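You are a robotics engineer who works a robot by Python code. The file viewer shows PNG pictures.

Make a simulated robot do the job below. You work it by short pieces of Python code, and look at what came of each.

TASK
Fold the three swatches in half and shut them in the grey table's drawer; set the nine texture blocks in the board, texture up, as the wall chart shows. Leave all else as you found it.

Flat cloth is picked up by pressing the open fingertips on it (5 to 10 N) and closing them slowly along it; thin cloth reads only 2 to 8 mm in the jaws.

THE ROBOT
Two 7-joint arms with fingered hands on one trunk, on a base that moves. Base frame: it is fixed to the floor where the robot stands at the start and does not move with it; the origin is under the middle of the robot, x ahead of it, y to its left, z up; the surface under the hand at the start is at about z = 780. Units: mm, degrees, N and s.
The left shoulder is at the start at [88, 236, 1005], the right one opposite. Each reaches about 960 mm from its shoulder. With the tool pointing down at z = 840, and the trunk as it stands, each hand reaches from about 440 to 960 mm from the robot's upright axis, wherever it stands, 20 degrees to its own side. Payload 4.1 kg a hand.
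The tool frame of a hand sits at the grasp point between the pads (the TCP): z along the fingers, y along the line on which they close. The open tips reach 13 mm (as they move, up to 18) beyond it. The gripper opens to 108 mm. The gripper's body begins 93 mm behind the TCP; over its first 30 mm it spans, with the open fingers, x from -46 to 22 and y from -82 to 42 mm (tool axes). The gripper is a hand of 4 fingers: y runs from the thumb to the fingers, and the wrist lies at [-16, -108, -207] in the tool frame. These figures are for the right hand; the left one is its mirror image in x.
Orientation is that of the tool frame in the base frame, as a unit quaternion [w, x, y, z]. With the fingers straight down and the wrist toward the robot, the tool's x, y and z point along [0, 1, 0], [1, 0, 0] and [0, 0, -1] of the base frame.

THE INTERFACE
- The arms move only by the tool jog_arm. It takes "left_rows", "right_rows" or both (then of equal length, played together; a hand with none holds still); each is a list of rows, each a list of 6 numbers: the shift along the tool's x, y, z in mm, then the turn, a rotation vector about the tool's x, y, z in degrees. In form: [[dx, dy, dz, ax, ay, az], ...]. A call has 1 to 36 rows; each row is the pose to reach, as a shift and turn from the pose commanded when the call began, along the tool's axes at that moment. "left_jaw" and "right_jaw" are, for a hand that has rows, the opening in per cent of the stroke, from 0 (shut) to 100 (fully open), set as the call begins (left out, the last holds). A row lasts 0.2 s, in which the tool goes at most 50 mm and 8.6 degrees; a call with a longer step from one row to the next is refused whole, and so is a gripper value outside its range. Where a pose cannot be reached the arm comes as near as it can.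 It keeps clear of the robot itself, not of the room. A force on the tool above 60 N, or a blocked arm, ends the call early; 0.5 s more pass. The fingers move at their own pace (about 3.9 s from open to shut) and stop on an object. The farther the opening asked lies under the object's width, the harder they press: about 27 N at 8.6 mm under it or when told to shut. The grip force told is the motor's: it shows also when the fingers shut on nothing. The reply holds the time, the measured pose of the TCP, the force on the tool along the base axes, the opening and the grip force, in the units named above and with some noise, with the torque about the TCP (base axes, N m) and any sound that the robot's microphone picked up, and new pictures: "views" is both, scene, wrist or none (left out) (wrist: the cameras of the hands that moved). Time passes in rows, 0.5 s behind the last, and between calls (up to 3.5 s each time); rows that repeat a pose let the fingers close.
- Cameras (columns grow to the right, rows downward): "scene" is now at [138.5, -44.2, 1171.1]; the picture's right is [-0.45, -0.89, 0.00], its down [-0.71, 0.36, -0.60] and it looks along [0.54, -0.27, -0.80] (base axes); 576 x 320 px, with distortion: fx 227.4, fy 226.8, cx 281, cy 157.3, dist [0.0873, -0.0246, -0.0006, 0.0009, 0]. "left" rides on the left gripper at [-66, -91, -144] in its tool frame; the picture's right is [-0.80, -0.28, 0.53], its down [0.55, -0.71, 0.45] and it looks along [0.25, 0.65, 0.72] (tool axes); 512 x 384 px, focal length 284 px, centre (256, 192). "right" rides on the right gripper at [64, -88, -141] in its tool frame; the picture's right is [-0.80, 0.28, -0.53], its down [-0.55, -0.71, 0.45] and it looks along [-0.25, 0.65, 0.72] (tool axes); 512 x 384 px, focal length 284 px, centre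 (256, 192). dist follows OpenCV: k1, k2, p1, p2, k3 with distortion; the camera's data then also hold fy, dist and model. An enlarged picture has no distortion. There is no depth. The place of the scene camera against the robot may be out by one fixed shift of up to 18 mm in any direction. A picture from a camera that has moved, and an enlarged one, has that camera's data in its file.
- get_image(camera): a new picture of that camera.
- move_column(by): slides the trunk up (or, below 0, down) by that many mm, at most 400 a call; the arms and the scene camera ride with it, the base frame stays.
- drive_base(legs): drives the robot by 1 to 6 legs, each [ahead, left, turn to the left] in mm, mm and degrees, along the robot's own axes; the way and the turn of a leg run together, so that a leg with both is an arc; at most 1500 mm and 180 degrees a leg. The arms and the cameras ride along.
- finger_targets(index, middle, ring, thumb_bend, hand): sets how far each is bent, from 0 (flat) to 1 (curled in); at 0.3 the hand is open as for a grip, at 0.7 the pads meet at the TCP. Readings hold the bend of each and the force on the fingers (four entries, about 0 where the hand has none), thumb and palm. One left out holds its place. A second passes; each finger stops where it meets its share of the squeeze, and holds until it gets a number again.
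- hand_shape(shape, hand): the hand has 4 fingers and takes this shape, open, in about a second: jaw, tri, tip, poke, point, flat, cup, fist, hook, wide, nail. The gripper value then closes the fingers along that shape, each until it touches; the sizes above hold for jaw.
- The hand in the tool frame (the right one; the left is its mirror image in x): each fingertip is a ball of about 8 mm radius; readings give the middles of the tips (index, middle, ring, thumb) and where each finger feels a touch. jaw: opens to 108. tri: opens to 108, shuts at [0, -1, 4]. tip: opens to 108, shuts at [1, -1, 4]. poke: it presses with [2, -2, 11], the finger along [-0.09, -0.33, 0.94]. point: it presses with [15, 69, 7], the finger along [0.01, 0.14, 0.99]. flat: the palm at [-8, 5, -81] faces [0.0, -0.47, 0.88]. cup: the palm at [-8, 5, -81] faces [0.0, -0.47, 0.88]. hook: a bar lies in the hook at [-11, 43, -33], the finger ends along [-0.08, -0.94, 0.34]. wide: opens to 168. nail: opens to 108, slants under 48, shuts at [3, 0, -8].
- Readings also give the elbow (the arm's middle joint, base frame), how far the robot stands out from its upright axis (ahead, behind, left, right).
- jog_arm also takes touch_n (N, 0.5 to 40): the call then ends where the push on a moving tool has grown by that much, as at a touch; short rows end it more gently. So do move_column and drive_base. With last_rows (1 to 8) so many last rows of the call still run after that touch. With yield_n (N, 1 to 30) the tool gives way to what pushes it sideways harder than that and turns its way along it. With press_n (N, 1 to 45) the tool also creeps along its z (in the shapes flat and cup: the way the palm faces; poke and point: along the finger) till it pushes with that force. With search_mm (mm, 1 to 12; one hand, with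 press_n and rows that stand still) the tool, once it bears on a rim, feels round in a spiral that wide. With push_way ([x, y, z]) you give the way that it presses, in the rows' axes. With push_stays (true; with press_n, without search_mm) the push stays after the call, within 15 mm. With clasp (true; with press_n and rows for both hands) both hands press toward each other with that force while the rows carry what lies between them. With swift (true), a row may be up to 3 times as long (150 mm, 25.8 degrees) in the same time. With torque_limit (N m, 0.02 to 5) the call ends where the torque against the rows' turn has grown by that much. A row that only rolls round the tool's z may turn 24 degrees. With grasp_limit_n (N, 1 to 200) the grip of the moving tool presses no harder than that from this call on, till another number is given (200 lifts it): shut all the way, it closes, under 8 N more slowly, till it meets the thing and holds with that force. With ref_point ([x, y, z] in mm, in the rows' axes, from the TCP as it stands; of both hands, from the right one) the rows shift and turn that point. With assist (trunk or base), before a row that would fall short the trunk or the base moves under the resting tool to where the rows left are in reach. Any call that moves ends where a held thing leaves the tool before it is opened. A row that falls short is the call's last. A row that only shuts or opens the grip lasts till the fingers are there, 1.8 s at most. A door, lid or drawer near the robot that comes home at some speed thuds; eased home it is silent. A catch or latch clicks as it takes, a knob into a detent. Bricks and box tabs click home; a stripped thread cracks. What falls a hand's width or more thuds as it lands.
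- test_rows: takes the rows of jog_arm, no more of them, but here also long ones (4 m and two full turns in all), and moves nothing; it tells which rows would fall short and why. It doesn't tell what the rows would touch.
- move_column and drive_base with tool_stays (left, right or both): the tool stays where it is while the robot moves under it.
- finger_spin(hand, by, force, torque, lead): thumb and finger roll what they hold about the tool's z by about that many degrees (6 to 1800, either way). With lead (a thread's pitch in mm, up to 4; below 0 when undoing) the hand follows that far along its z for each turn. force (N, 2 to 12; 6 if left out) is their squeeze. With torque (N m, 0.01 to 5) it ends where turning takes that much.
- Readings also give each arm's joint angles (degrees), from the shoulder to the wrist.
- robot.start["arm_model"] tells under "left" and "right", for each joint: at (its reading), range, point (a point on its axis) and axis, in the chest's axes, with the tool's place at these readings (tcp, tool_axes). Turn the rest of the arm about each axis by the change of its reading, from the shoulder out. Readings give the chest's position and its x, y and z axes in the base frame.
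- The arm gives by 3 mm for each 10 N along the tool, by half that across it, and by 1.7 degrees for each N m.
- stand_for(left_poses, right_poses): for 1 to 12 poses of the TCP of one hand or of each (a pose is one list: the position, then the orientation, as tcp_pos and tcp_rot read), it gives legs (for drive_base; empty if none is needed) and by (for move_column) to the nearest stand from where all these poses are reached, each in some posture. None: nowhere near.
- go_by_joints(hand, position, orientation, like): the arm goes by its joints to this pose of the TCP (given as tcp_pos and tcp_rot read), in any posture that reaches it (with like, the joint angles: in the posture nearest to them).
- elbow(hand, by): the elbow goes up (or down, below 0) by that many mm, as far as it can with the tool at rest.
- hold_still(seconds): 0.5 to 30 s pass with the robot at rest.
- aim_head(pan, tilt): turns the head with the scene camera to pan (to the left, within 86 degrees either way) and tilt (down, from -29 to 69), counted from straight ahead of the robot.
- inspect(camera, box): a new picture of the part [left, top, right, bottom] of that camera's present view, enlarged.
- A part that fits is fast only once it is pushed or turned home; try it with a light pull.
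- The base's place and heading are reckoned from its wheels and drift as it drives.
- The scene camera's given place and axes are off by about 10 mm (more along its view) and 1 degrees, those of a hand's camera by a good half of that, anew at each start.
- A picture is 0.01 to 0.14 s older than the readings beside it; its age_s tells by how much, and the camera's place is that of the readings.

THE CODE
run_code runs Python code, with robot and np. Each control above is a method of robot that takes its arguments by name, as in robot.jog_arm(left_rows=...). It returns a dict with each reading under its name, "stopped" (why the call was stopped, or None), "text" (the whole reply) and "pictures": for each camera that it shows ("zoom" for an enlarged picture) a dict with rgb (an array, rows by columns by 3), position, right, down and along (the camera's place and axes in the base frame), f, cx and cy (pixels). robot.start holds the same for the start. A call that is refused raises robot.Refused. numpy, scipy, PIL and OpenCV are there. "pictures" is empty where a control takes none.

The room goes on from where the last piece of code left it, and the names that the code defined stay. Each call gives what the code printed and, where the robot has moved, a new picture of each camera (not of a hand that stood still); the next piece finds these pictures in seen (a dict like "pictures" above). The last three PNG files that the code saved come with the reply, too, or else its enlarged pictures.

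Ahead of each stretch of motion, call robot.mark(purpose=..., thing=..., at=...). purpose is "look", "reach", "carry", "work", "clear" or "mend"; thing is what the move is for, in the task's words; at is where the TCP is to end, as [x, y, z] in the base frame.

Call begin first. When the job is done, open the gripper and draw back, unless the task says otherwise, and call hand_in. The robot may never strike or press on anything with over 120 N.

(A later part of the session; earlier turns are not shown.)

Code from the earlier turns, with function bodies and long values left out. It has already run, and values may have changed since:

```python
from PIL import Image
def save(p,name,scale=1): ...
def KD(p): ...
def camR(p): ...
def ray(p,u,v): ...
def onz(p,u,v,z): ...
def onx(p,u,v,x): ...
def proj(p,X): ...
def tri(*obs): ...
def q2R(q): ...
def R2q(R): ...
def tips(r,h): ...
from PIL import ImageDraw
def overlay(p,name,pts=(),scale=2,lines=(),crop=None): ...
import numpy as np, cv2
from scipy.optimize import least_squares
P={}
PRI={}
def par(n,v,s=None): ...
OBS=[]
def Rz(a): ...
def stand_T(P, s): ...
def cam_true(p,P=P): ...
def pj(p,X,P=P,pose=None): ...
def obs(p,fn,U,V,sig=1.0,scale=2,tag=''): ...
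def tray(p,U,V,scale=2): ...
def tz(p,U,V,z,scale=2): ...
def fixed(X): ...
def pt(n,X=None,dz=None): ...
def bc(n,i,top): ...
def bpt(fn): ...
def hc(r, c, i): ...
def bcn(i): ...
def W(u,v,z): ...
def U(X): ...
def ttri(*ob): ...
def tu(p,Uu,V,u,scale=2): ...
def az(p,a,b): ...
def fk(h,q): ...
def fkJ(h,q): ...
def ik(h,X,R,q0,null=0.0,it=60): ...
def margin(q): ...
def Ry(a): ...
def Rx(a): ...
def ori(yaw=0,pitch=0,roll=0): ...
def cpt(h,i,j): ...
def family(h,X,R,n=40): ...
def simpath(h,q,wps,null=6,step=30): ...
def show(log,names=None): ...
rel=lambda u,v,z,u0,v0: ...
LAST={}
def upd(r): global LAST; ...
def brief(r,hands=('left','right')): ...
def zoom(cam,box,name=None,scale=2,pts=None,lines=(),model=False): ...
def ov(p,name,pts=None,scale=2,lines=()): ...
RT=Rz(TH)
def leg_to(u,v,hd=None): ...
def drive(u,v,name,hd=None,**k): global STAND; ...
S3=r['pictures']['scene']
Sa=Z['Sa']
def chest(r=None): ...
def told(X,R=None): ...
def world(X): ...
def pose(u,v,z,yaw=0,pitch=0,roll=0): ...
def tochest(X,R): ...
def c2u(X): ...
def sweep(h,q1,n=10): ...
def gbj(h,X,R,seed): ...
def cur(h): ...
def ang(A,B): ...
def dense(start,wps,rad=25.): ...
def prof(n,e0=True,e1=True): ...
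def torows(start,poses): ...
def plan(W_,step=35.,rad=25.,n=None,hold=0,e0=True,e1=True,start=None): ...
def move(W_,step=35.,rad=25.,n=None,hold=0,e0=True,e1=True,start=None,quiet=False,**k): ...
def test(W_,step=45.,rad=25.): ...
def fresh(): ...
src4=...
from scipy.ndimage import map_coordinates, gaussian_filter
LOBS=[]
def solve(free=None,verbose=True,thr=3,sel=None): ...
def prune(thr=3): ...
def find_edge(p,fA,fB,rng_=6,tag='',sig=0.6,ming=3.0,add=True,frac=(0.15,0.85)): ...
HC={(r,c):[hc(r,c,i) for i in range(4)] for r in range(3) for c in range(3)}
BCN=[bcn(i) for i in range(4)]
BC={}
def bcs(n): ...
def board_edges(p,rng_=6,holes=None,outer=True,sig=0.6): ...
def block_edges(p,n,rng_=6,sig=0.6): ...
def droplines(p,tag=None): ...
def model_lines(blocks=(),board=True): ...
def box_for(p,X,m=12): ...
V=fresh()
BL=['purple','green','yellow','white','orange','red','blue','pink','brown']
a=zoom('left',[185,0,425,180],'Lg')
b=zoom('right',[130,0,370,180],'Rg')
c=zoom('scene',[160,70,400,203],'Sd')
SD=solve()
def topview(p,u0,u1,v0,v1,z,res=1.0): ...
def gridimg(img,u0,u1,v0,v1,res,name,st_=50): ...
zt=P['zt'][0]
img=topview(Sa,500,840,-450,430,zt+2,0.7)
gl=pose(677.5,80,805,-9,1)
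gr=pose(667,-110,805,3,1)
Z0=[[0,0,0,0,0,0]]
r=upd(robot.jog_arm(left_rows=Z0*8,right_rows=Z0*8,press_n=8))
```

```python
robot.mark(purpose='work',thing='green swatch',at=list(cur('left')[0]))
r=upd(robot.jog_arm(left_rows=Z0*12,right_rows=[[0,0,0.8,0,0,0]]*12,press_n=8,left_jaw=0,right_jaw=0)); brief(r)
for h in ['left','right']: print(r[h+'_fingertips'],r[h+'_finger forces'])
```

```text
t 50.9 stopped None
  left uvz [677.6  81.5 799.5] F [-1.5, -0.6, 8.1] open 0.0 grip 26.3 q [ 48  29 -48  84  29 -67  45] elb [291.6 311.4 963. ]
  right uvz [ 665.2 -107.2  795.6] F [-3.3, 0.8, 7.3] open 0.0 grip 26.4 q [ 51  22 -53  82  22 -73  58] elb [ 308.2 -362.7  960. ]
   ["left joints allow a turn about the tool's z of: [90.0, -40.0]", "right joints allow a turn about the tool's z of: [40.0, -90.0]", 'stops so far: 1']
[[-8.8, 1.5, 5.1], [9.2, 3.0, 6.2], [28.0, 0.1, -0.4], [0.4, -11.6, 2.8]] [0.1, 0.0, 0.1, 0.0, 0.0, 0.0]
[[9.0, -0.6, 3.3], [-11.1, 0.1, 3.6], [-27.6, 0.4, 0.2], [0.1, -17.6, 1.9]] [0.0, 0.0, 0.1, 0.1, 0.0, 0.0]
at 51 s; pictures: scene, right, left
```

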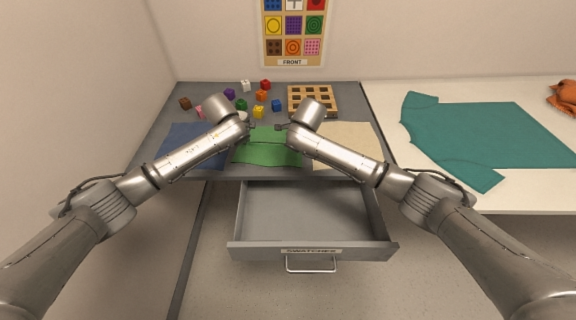

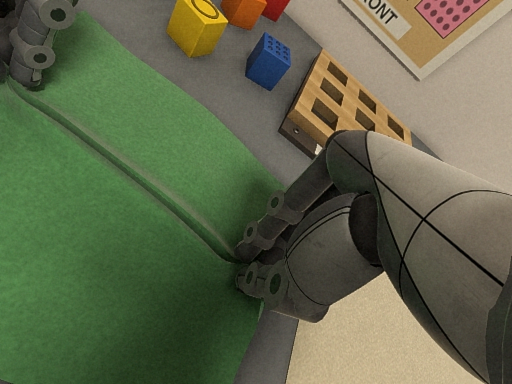

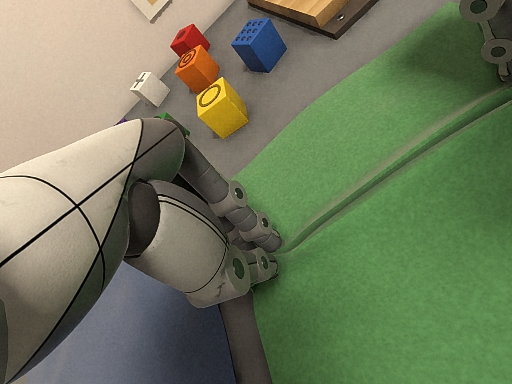

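```python
V=fresh()
c=zoom('scene',[215,105,335,172],'Se')
img=topview(c,500,840,-200,180,zt+4,0.6); gridimg(img,500,840,-200,180,0.6,'top.png')
img=np.hstack([topview(V[h],500,840,-200,180,zt+4,0.6) for h in ['left','right']]); gridimg(img,500,840,-200,180,0.6,'top2.png')
```

```text
at 51 s; pictures: Se.png, top.png, top2.png
```

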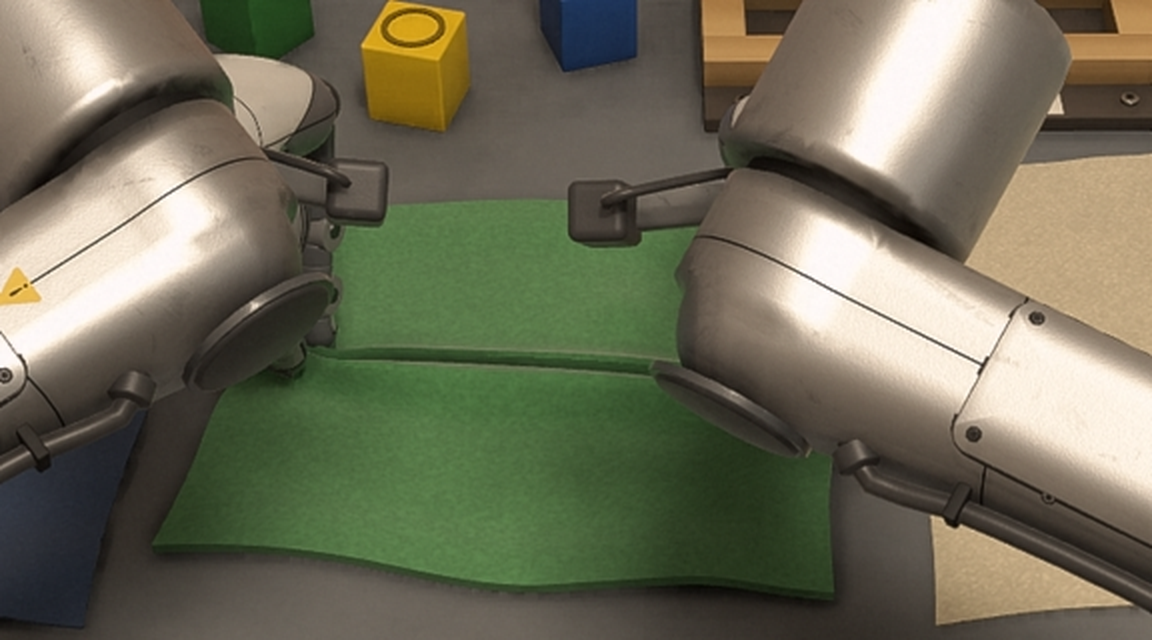

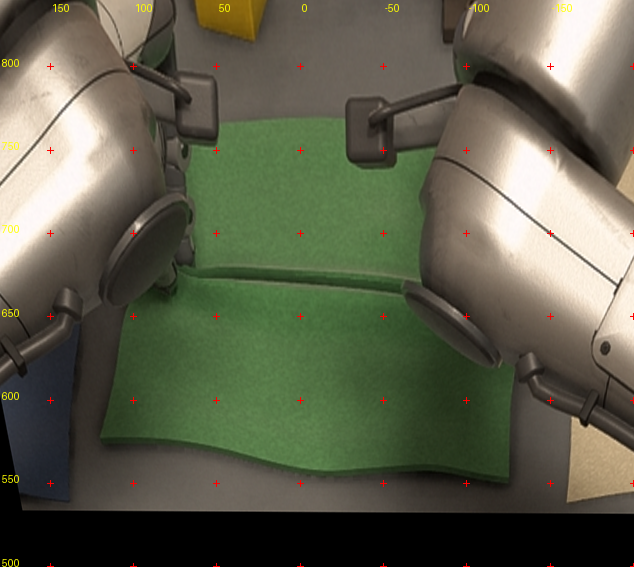

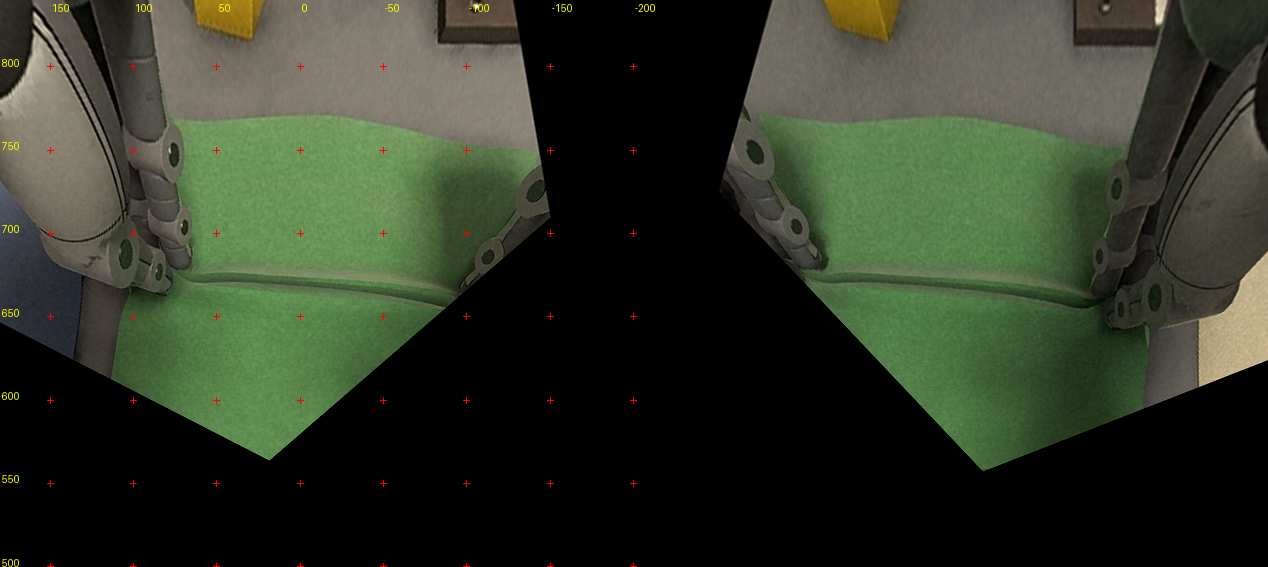

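```python
robot.mark(purpose='work',thing='green swatch',at=list(told(W(560,60,935))))
r=move({'left':[pose(675,81.5,850,-8,1),pose(640,70,915,-5,0),pose(560,50,935,-5,0)],'right':[pose(667,-108.5,850,4,1),pose(644,-120.5,915,7,0),pose(564,-140.5,935,7,0)]},step=20,rad=30)
for h in ['left','right']: print(r[h+'_fingertips'])
c=zoom('scene',[200,95,380,200],'Se')
```

```text
rows 13
t 52.1 stopped stopped in row 4 (left hand): the held thing left the tool; the commanded pose is now the measured one
  left uvz [668.5  82.6 850.6] F [-0.1, 1.0, -0.3] open 0.0 grip 27.5 q [ 50  32 -46  91  30 -75  47] elb [297.5 322.2 978. ]
  right uvz [ 664.1 -108.5  849.6] F [0.8, -2.5, -0.5] open 0.0 grip 26.6 q [ 54  24 -50  87  25 -79  56] elb [ 319.4 -371.4  979. ]
   ["left joints allow a turn about the tool's z of: [100.0, -40.0]", "right joints allow a turn about the tool's z of: [40.0, -100.0]", 'stops so far: 1', 'stopped in row 4 (left hand): the held thing left the tool; the commanded pose is now the measured one']
[[-8.7, 1.7, 3.7], [9.4, -3.3, 2.4], [28.2, 1.1, -0.4], [-2.6, -4.9, 1.3]]
[[9.0, -0.4, 4.7], [-11.1, 0.1, 3.6], [-27.6, 0.4, 0.2], [-0.1, -16.5, 2.5]]
at 52 s; pictures: scene, right, left, Se.png
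```

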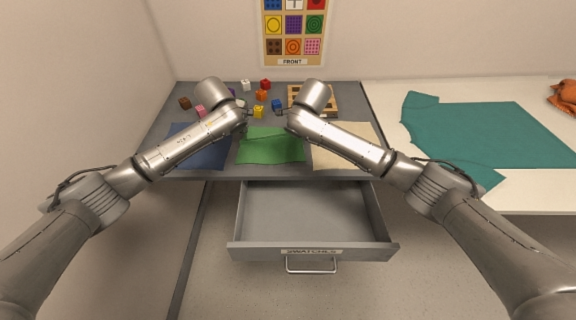

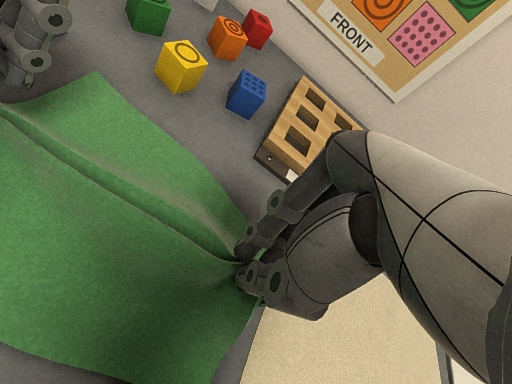

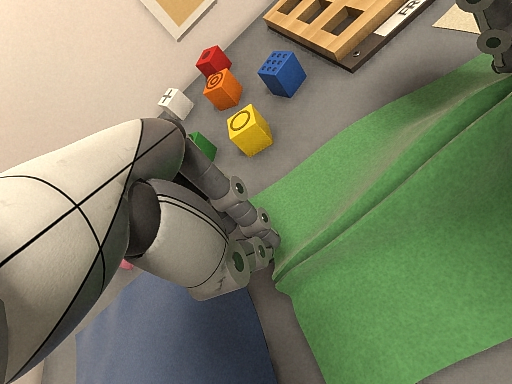

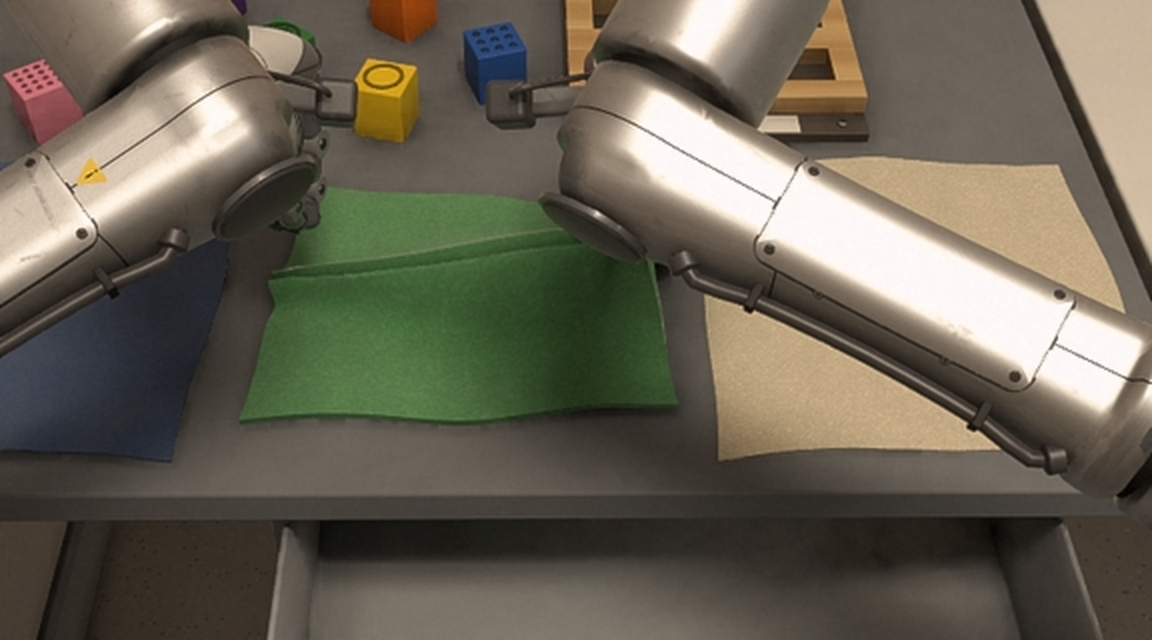

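```python
V=fresh()
a=zoom('left',[230,190,390,310],'a'); b=zoom('right',[120,170,320,320],'b'); c=zoom('scene',[225,115,321,169],'c')
```

```text
at 52 s; pictures: a.png, b.png, c.png
```

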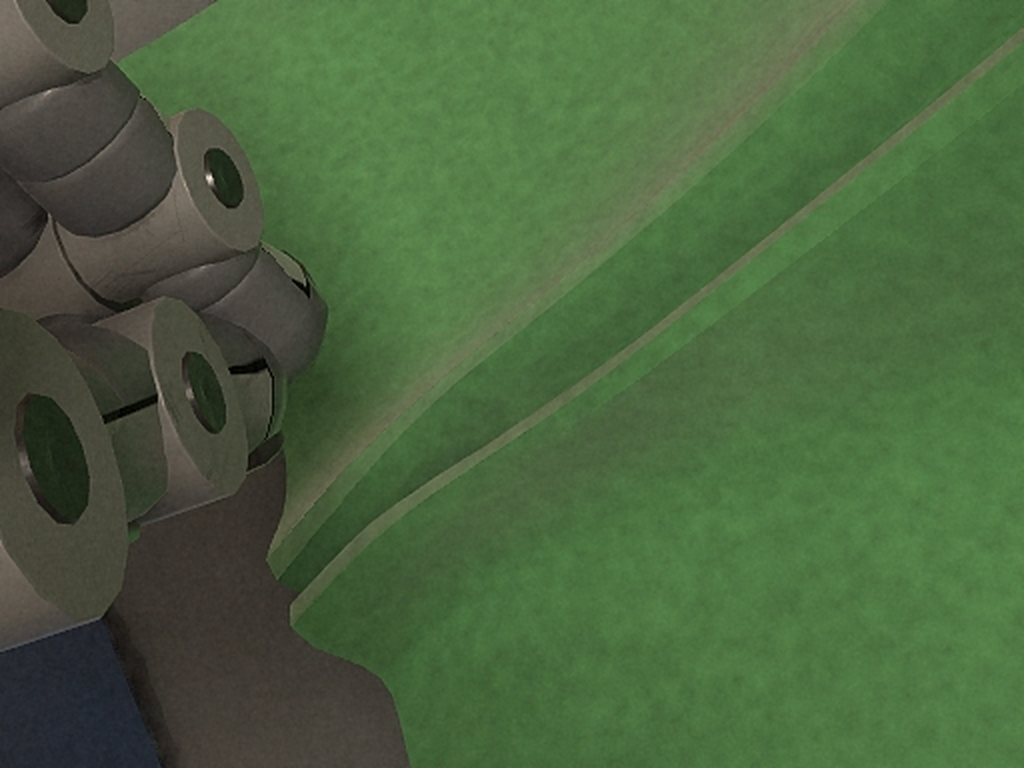

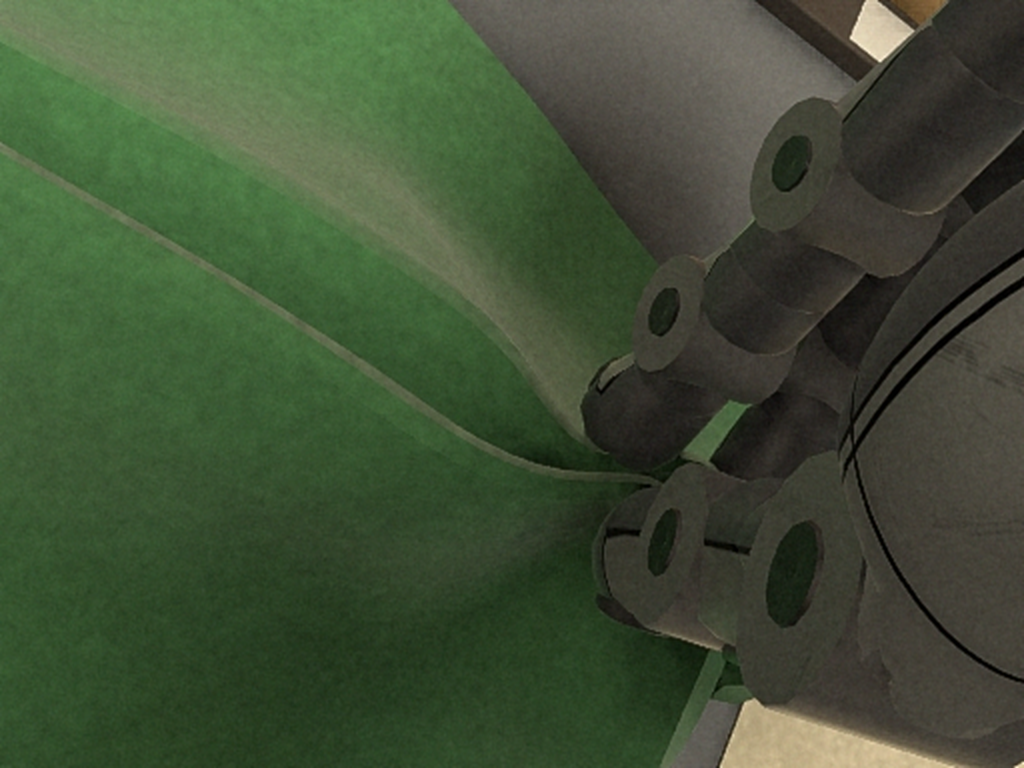

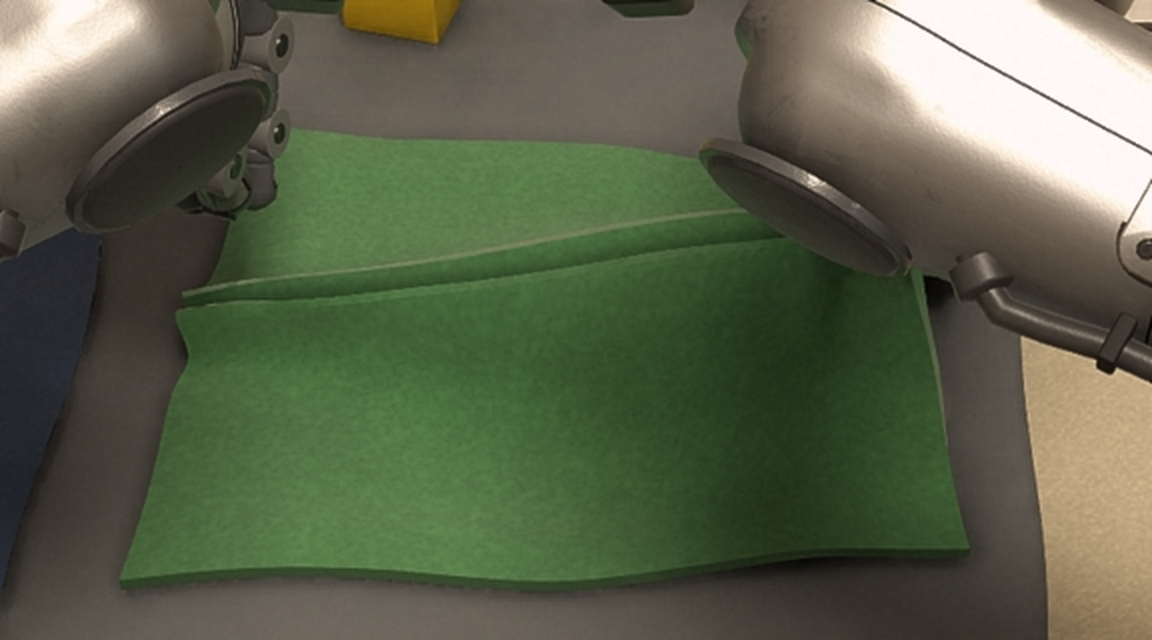

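```python
for n,A_,C_ in [('far ridge',(270,560),(183,294)),('near ridge',(292,612),(177,312)),('near foot',(385,682),(188,360))]:
    X,e=ttri((a,*A_),(c,*C_)); print(n,U(X),e)
print('NL',U(tz(c,121,580,zt+4)),'NR',U(tz(c,968,548,zt+4)),'FL',U(tz(V['right'],97*2,72*2,zt+4)))
img=np.hstack([topview(V[h],500,840,-200,180,zt+4,0.6) for h in ['left','right']]); gridimg(img,500,840,-200,180,0.6,'top2.png')
```

```text
far ridge [675.1  98.7 798.9] [0.8, 0.8]
near ridge [668.4  99.9 797.5] [0.7, 0.7]
near foot [659.2  97.2 785.6] [0.8, 0.8]
NL [569.3 105.2 785.3] NR [ 580.2 -140.3  785.3] FL [773.3  88.9 785.3]
at 52 s; pictures: top2.png
```

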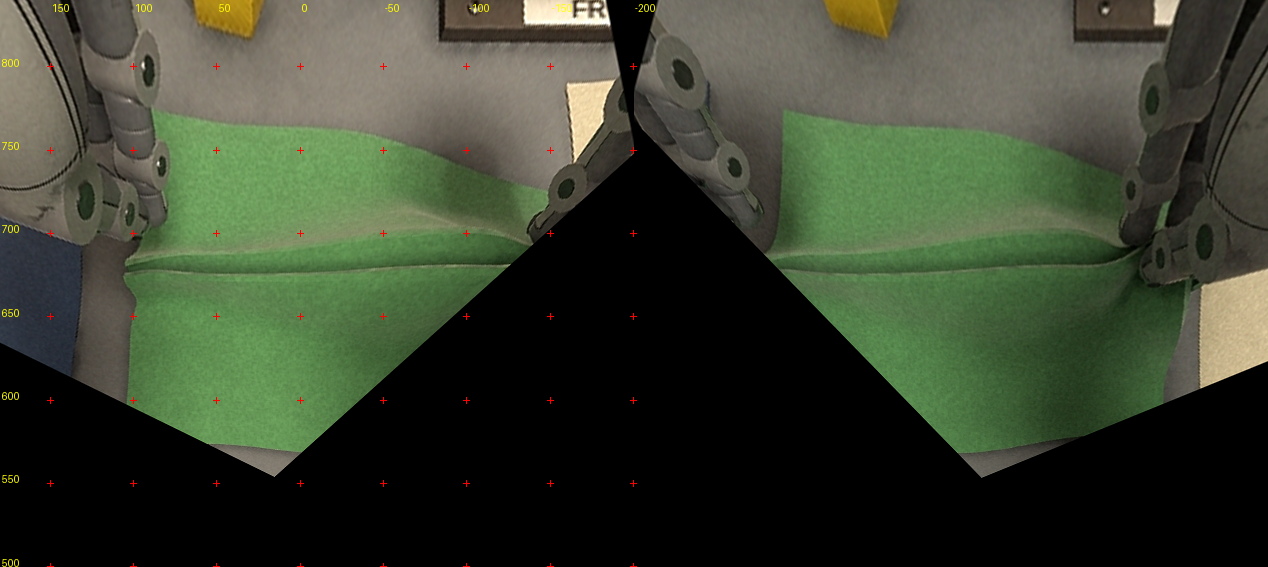

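```python
gl=pose(672,69,799,-7,1); gr=pose(670,-121,799,4,1)
robot.mark(purpose='mend',thing='green swatch',at=list(gl[0]))
r=move({'left':[pose(672,69,830,-7,1),gl],'right':[gr]},n=7,rad=12,left_jaw=30)
r=upd(robot.jog_arm(left_rows=[[0,0,2.5,0,0,0]]*4,right_rows=[[0,0,2.5,0,0,0]]*4,press_n=7)); brief(r)
r=upd(robot.jog_arm(left_rows=Z0*10,right_rows=Z0*10,press_n=7,left_jaw=75,right_jaw=52)); brief(r)
for h in ['left','right']: print(r[h+'_fingertips'])
c=zoom('scene',[215,105,335,172],'c')
```

```text
rows 7
t 54.2 stopped None
  left uvz [671.4  70.6 799.2] F [0.2, 1.3, 1.5] open 31.7 grip 0.1 q [ 48  28 -48  85  26 -70  48] elb [289.6 304.1 956. ]
  right uvz [ 669.8 -118.9  800.8] F [1.1, -2.1, 3.9] open 0.0 grip 27.0 q [ 51  23 -52  83  23 -73  56] elb [ 307.2 -370.9  960. ]
   ["left joints allow a turn about the tool's z of: [90.0, -40.0]", "right joints allow a turn about the tool's z of: [40.0, -100.0]", 'stops so far: 1']
t 55.5 stopped None
  left uvz [671.5  70.6 795.7] F [-1.0, 1.9, 6.4] open 31.2 grip 0.1 q [ 47  28 -48  85  26 -69  48] elb [288.8 303.  955. ]
  right uvz [ 669.8 -118.9  799.6] F [1.0, -2.4, 6.9] open 0.0 grip 26.9 q [ 51  23 -52  82  23 -73  56] elb [ 306.1 -370.   960. ]
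   ["left joints allow a turn about the tool's z of: [90.0, -40.0]", "right joints allow a turn about the tool's z of: [40.0, -90.0]", 'stops so far: 1']
t 59.2 stopped None
  left uvz [673.1  70.3 794.8] F [4.4, 1.4, 8.2] open 37.2 grip 0.3 q [ 47  28 -48  84  25 -69  48] elb [288.9 302.  953. ]
  right uvz [ 669.6 -119.5  794.2] F [-2.6, -2.4, 7.7] open 56.4 grip 0.0 q [ 50  23 -52  82  22 -72  56] elb [ 305.  -369.1  958. ]
   ["left joints allow a turn about the tool's z of: [90.0, -40.0]", "right joints allow a turn about the tool's z of: [40.0, -90.0]", 'stops so far: 1']
[[-7.9, 24.0, 4.8], [10.2, 33.7, 4.8], [27.7, 20.9, 0.2], [1.2, -22.1, 1.9]]
[[9.3, 35.9, 4.2], [-9.6, 36.1, 4.5], [-28.3, 35.8, -0.4], [-3.8, -36.9, 2.6]]
at 59 s; pictures: scene, right, left, c.png
```

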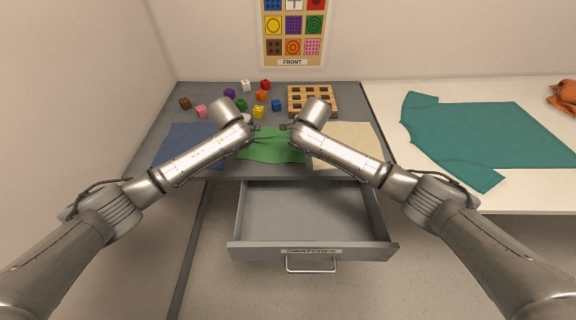

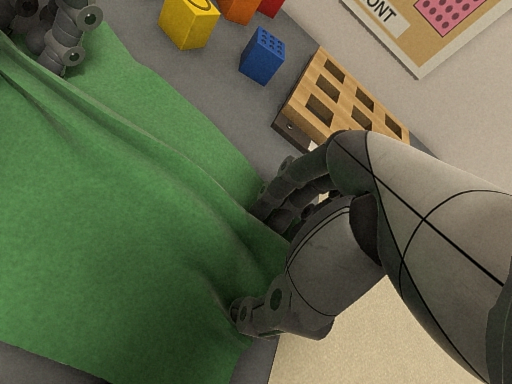

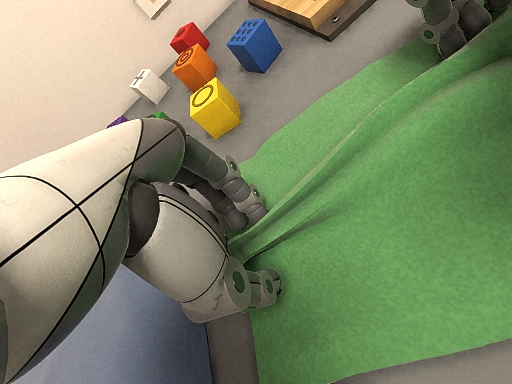

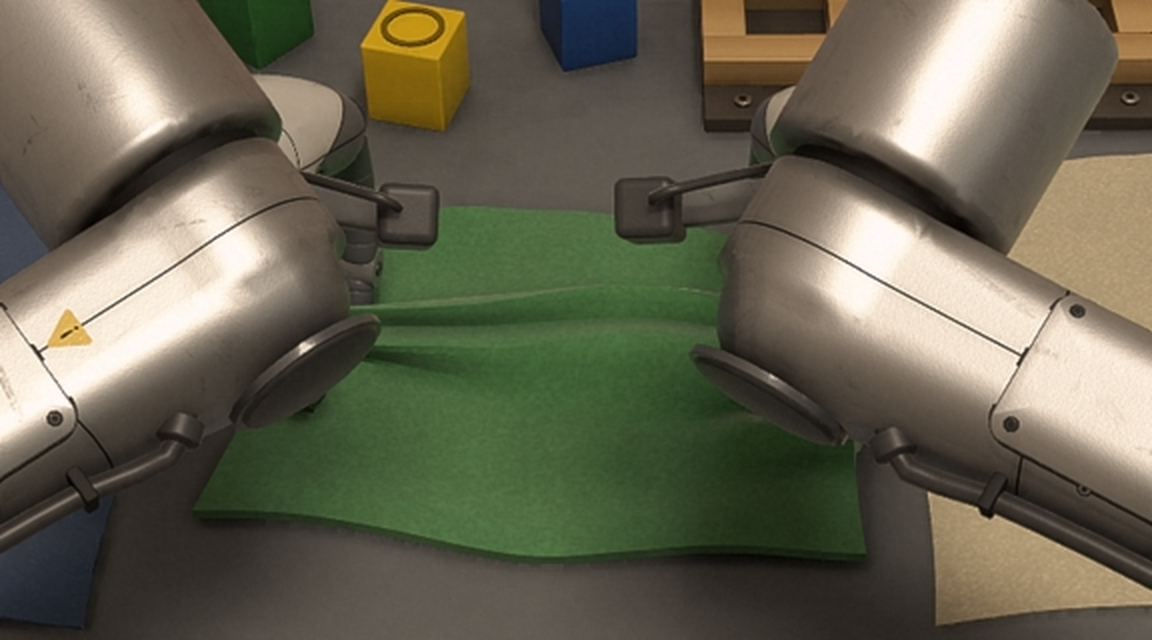

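```python
print(LAST['text'])
V=fresh()
img=np.hstack([topview(p,500,840,-200,180,zt+4,0.9) for p in [V['left'],V['right'],c]]); gridimg(img,500,840,-200,180,0.9,'top2.png')
a=zoom('left',[200,170,360,320],'a'); b=zoom('right',[150,170,330,350],'b')
```

```text
t: 59.2
left_tcp_pos: [676.6, -13.4, 794.8]
left_tcp_rot: [0.011, 0.789, 0.614, 0.009]
left_ft_force: [4.4, 1.4, 8.2]
left_mean force: [3.95, 1.5, 7.22]
left_torque: [-0.39, -0.37, -0.15]
left_opening: 37.2
left_finger_force: 0.3
left_shape: jaw
left_bend: [0.57, 0.51, 0.6, 0.57]
left_finger forces: [0.0, 0.1, 0.0, 0.1, 0.1, 0.1]
left_fingertips: [[-7.9, 24.0, 4.8], [10.2, 33.7, 4.8], [27.7, 20.9, 0.2], [1.2, -22.1, 1.9]]
left_joint angles: [47.2, 27.6, -47.8, 84.3, 25.2, -68.8, 47.7]
left_elbow: [324.0, 264.0, 953.0]
right_tcp_pos: [649.7, -201.3, 794.2]
right_tcp_rot: [0.007, 0.726, 0.688, 0.005]
right_ft_force: [-2.6, -2.4, 7.7]
right_mean force: [-1.91, -2.34, 6.73]
right_torque: [0.32, -0.07, 0.28]
right_opening: 56.4
right_finger_force: 0.0
right_shape: jaw
right_bend: [0.49, 0.49, 0.49, 0.49]
right_finger forces: [0.1, 0.0, 0.0, 0.0, 0.0, 0.0]
right_fingertips: [[9.3, 35.9, 4.2], [-9.6, 36.1, 4.5], [-28.3, 35.8, -0.4], [-3.8, -36.9, 2.6]]
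right_joint angles: [50.5, 22.9, -51.9, 81.7, 22.5, -72.1, 55.5]
right_elbow: [257.0, -404.0, 958.0]
left joints allow a turn about the tool's z of: [90.0, -40.0]
right joints allow a turn about the tool's z of: [40.0, -90.0]
trunk travel left (down, up): [-672.0, 268.0]
robot x, y, heading: [-98.4, -41.3, -7.0]
stands out: [840.0, 290.0, 440.0, 400.0]
chest position: [-92.3, -41.1, 1164.7]
chest axes: [[0.9926, -0.1211, -0.0033], [0.1211, 0.9926, 0.0], [0.0033, -0.0004, 1.0]]
head pan, tilt: [0.1, 48.1]
stops so far: 1
at 59 s; pictures: top2.png, a.png, b.png
```

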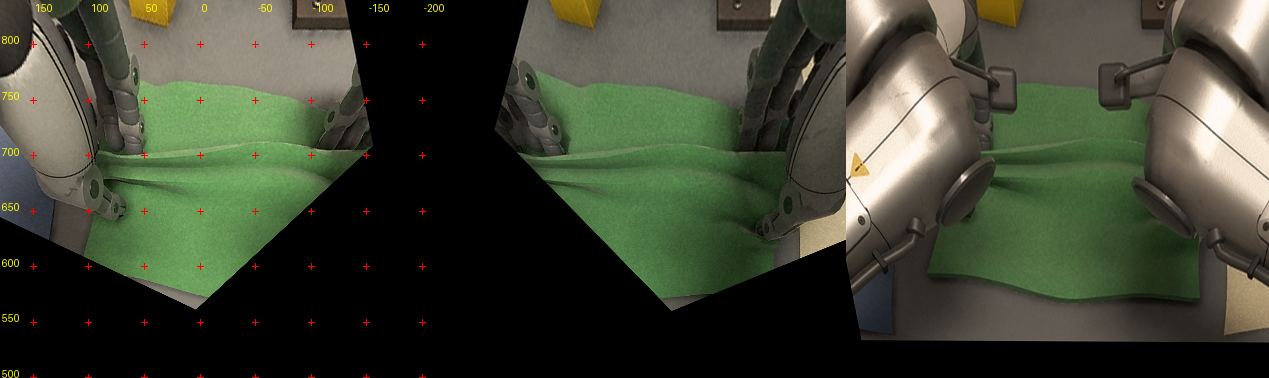

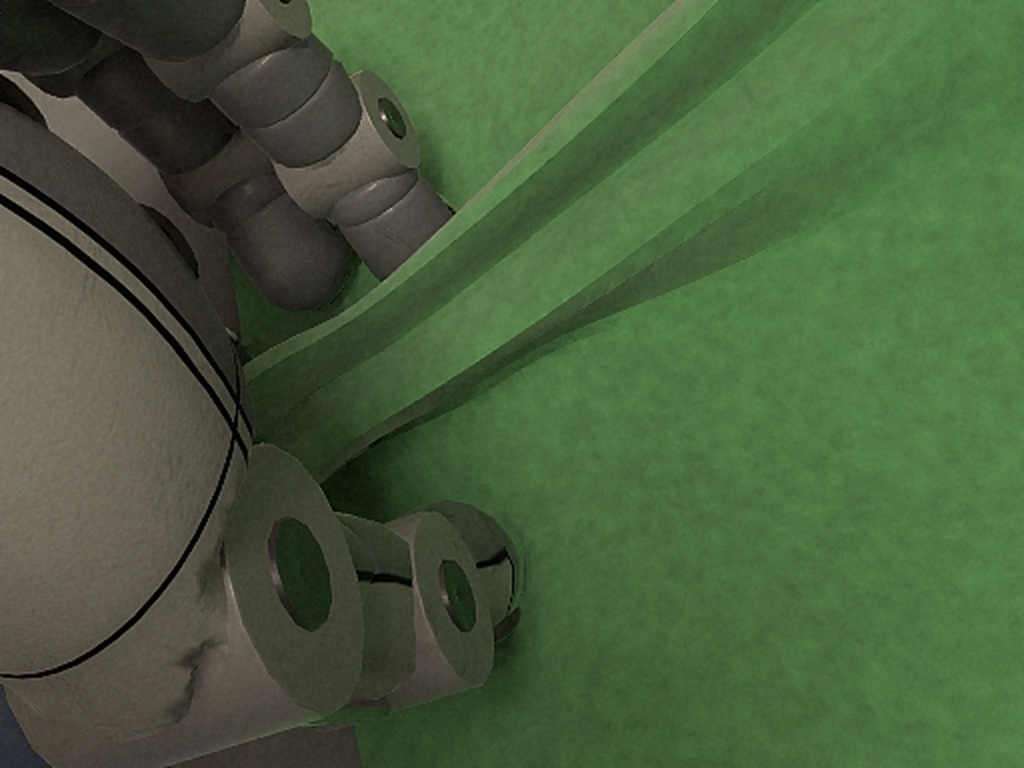

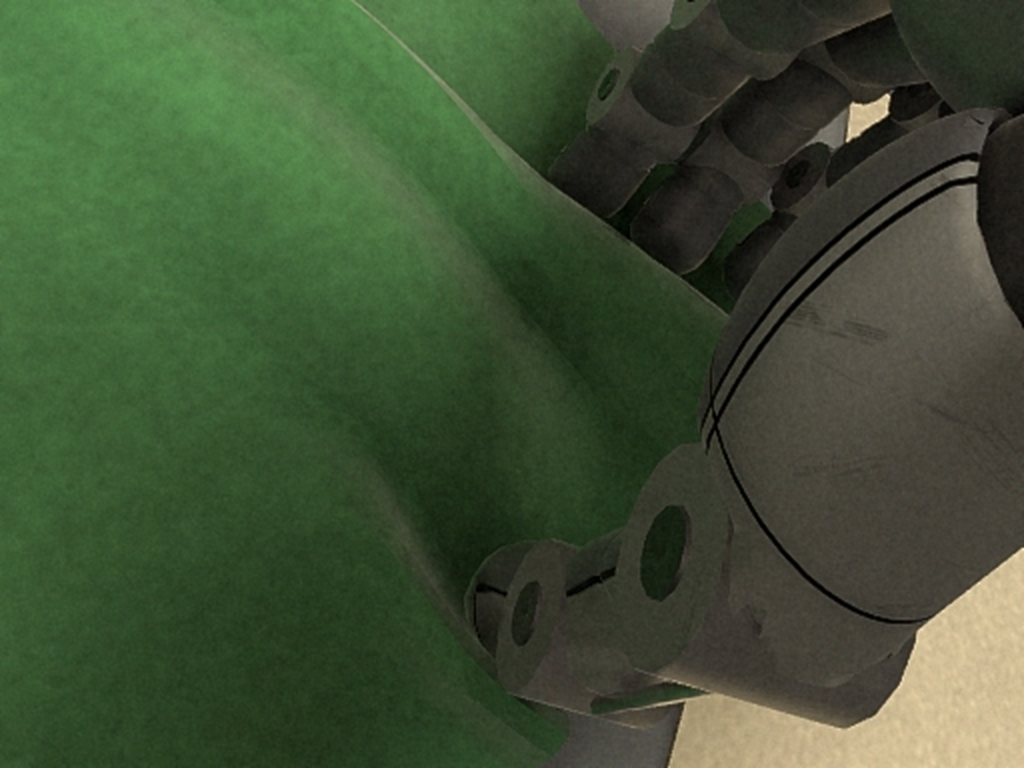

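```python
robot.mark(purpose='mend',thing='green swatch',at=list(told(W(548,60,796))))
r=move({'left':[pose(673,70,828,-7,1),pose(616,62,828,-7,1),pose(616,62,798,-7,1)],'right':[pose(669,-119,828,4,1),pose(600,-108,828,4,1),pose(600,-108,798,4,1)]},n=10,rad=12,left_jaw=19,right_jaw=19)
V=fresh()
img=np.hstack([topview(p,500,840,-200,180,zt+4,0.9) for p in [V['left'],V['right'],V['scene']]]); gridimg(img,500,840,-200,180,0.9,'top2.png')
```

```text
rows 10
t 61.7 stopped None
  left uvz [614.4  63.8 799.2] F [-1.3, 0.7, 11.4] open 13.4 grip 0.9 q [ 42  30 -47  97  22 -77  51] elb [263.2 322.  932. ]
  right uvz [ 598.4 -105.6  795.5] F [-3.0, -0.9, 3.7] open 22.1 grip 0.1 q [ 44  24 -53  97  18 -81  61] elb [ 277.2 -388.7  928.9]
   ["left joints allow a turn about the tool's z of: [130.0, -30.0]", "right joints allow a turn about the tool's z of: [40.0, -140.0]", 'stops so far: 1']
at 62 s; pictures: scene, right, left, top2.png
```

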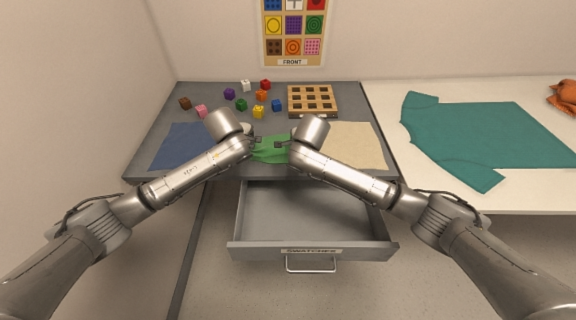

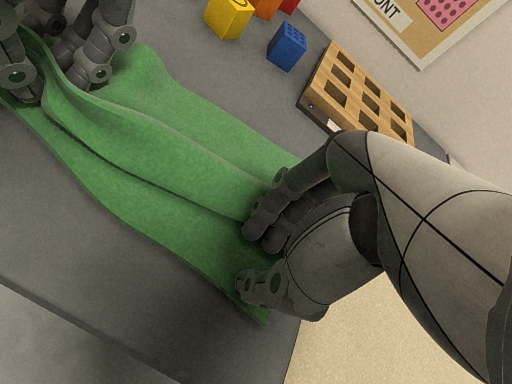

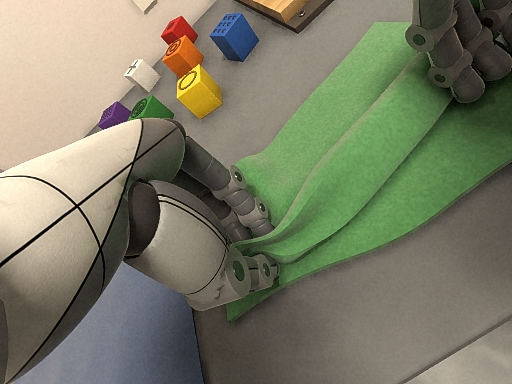

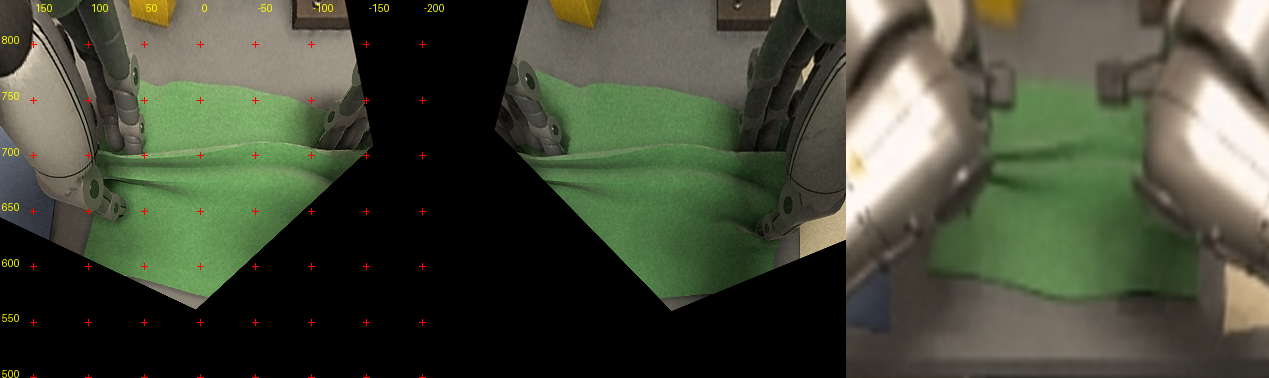

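```python
V=fresh()
print(LAST['left_fingertips'],LAST['right_fingertips'])
c=zoom('scene',[215,110,335,177],None)
img=np.hstack([topview(p,500,840,-200,180,zt+6,0.9) for p in [V['left'],V['right'],c]]); gridimg(img,500,840,-200,180,0.9,'top2.png')
a=zoom('left',[190,140,430,330],'a'); b=zoom('right',[0,10,320,330],'b')
```

```text
[[-9.3, 9.0, 3.6], [9.9, 13.7, 2.7], [27.1, 7.8, -0.7], [0.3, -14.3, 3.1]] [[9.2, 18.4, 3.5], [-9.9, 17.7, 4.2], [-27.3, 18.6, 0.1], [-1.0, -18.5, 3.0]]
at 62 s; pictures: top2.png, a.png, b.png
```

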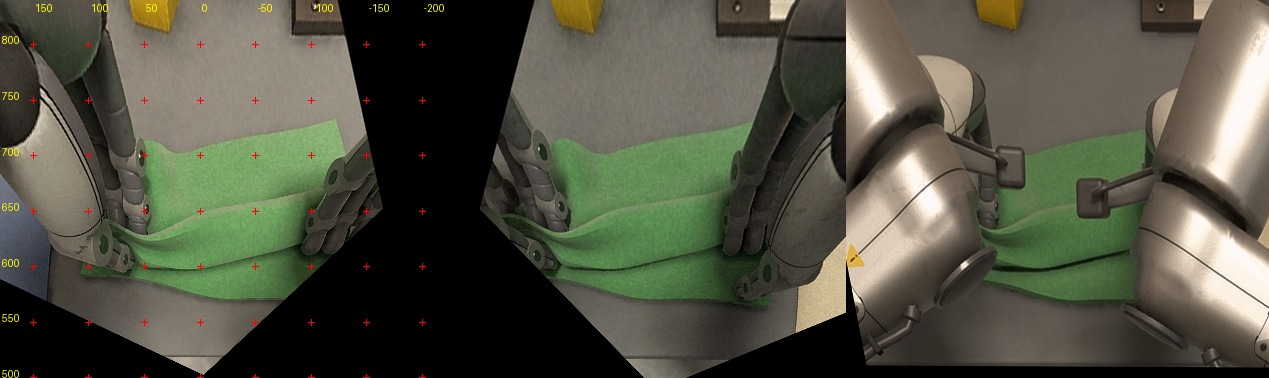

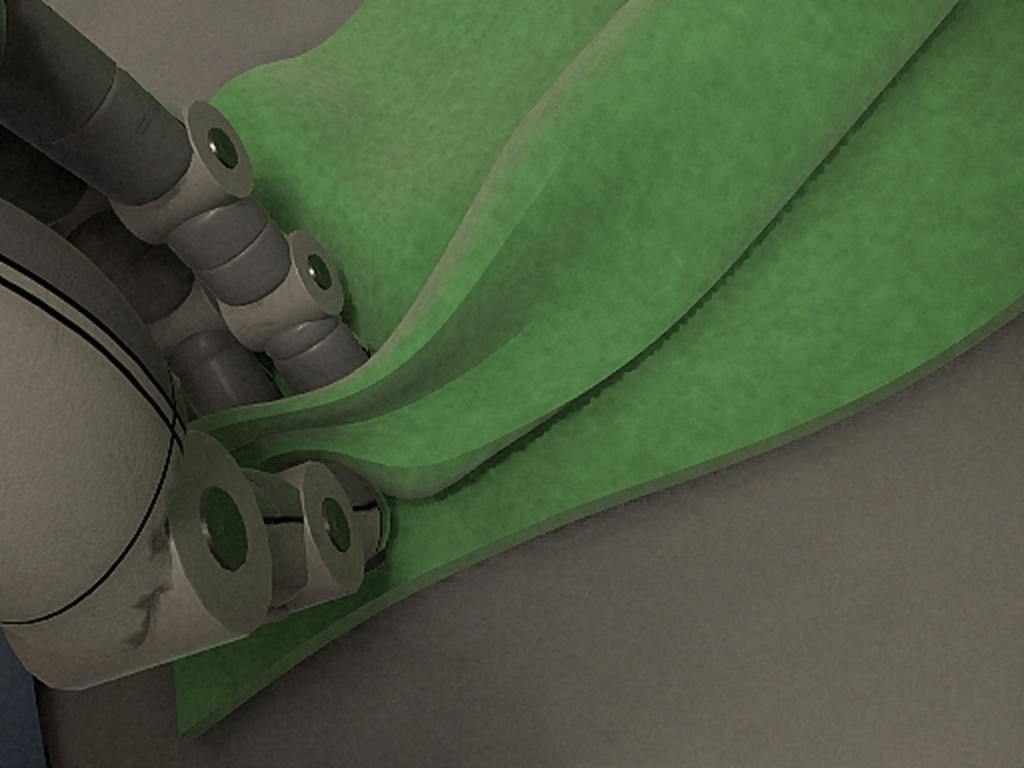

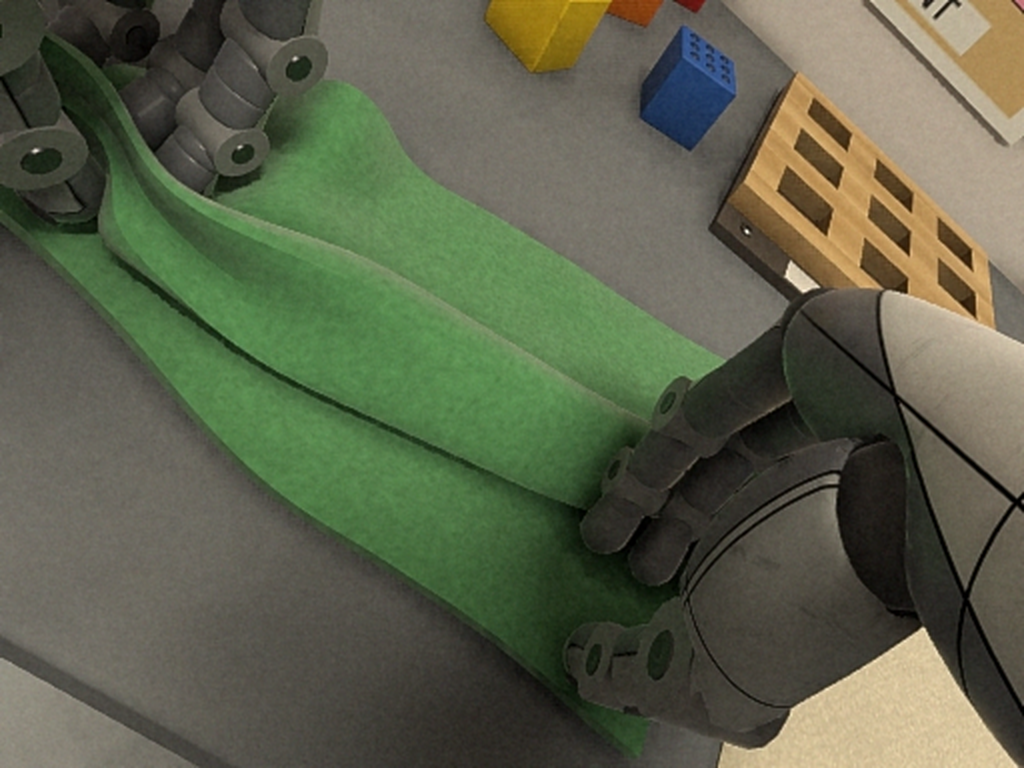

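```python
def curU(h): return U(world(cur(h)[0]))
def shift(h,du=0,dv=0,dz=0): X,R=cur(h); return (X+W(du,dv,dz),R)
robot.mark(purpose='mend',thing='green swatch',at=list(shift('left',-52)[0]))
r=move({'left':[shift('left',-52,6,1.5)],'right':[shift('right',-32,6,-0.5)]},step=10)
r=move({'left':[shift('left',0,0,6)],'right':[shift('right',0,0,6)]},n=3,hold=3,left_jaw=45,right_jaw=19)
r=move({'left':[shift('left',0,0,45),shift('left',50,0,55)],'right':[shift('right',0,0,45),shift('right',50,0,55)]},step=20,rad=15)
V={k:upd(robot.get_image(camera=k))['pictures'][k] for k in ['left','right']}
c=zoom('scene',[215,110,335,177],None)
img=np.hstack([topview(p,500,840,-200,180,zt+6,0.9) for p in [V['left'],V['right'],c]]); gridimg(img,500,840,-200,180,0.9,'top2.png')
```

```text
rows 8
t 63.8 stopped None
  left uvz [564.6  69.6 799.8] F [7.3, -1.8, 11.2] open 13.0 grip 0.5 q [ 37  32 -48 108  20 -81  55] elb [235.1 345.7 918. ]
  right uvz [ 567.3 -100.4  795.2] F [1.7, -0.8, 4.0] open 20.6 grip 0.0 q [ 42  25 -54 102  15 -85  63] elb [ 264.6 -393.3  917. ]
   ["left joints allow a turn about the tool's z of: [220.0, -30.0]", "right joints allow a turn about the tool's z of: [30.0, -220.0]", 'stops so far: 1']
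rows 6
t 65.6 stopped None
  left uvz [562.2  70.6 801.5] F [-0.6, 2.2, 1.8] open 51.4 grip 0.0 q [ 37  32 -48 108  20 -82  55] elb [236.1 345.8 919. ]
  right uvz [ 567.6 -100.   800.1] F [-1.7, -0.9, 0.3] open 20.4 grip 0.1 q [ 42  25 -53 103  16 -85  62] elb [ 265.6 -393.2  919. ]
   ["left joints allow a turn about the tool's z of: [220.0, -30.0]", "right joints allow a turn about the tool's z of: [30.0, -220.0]", 'stops so far: 1']
rows 8
t 67.6 stopped None
  left uvz [612.3  70.5 855.6] F [-0.7, 0.1, 0.0] open 48.5 grip 0.1 q [ 46  32 -45 103  27 -83  52] elb [278.  332.9 957. ]
  right uvz [617.1 -99.6 855.2] F [-0.4, -0.5, -0.4] open 20.4 grip 0.1 q [ 50  24 -50  98  22 -86  59] elb [ 303.1 -378.4  958. ]
   ["left joints allow a turn about the tool's z of: [140.0, -30.0]", "right joints allow a turn about the tool's z of: [30.0, -130.0]", 'stops so far: 1']
at 68 s; pictures: scene, right, left, top2.png
```

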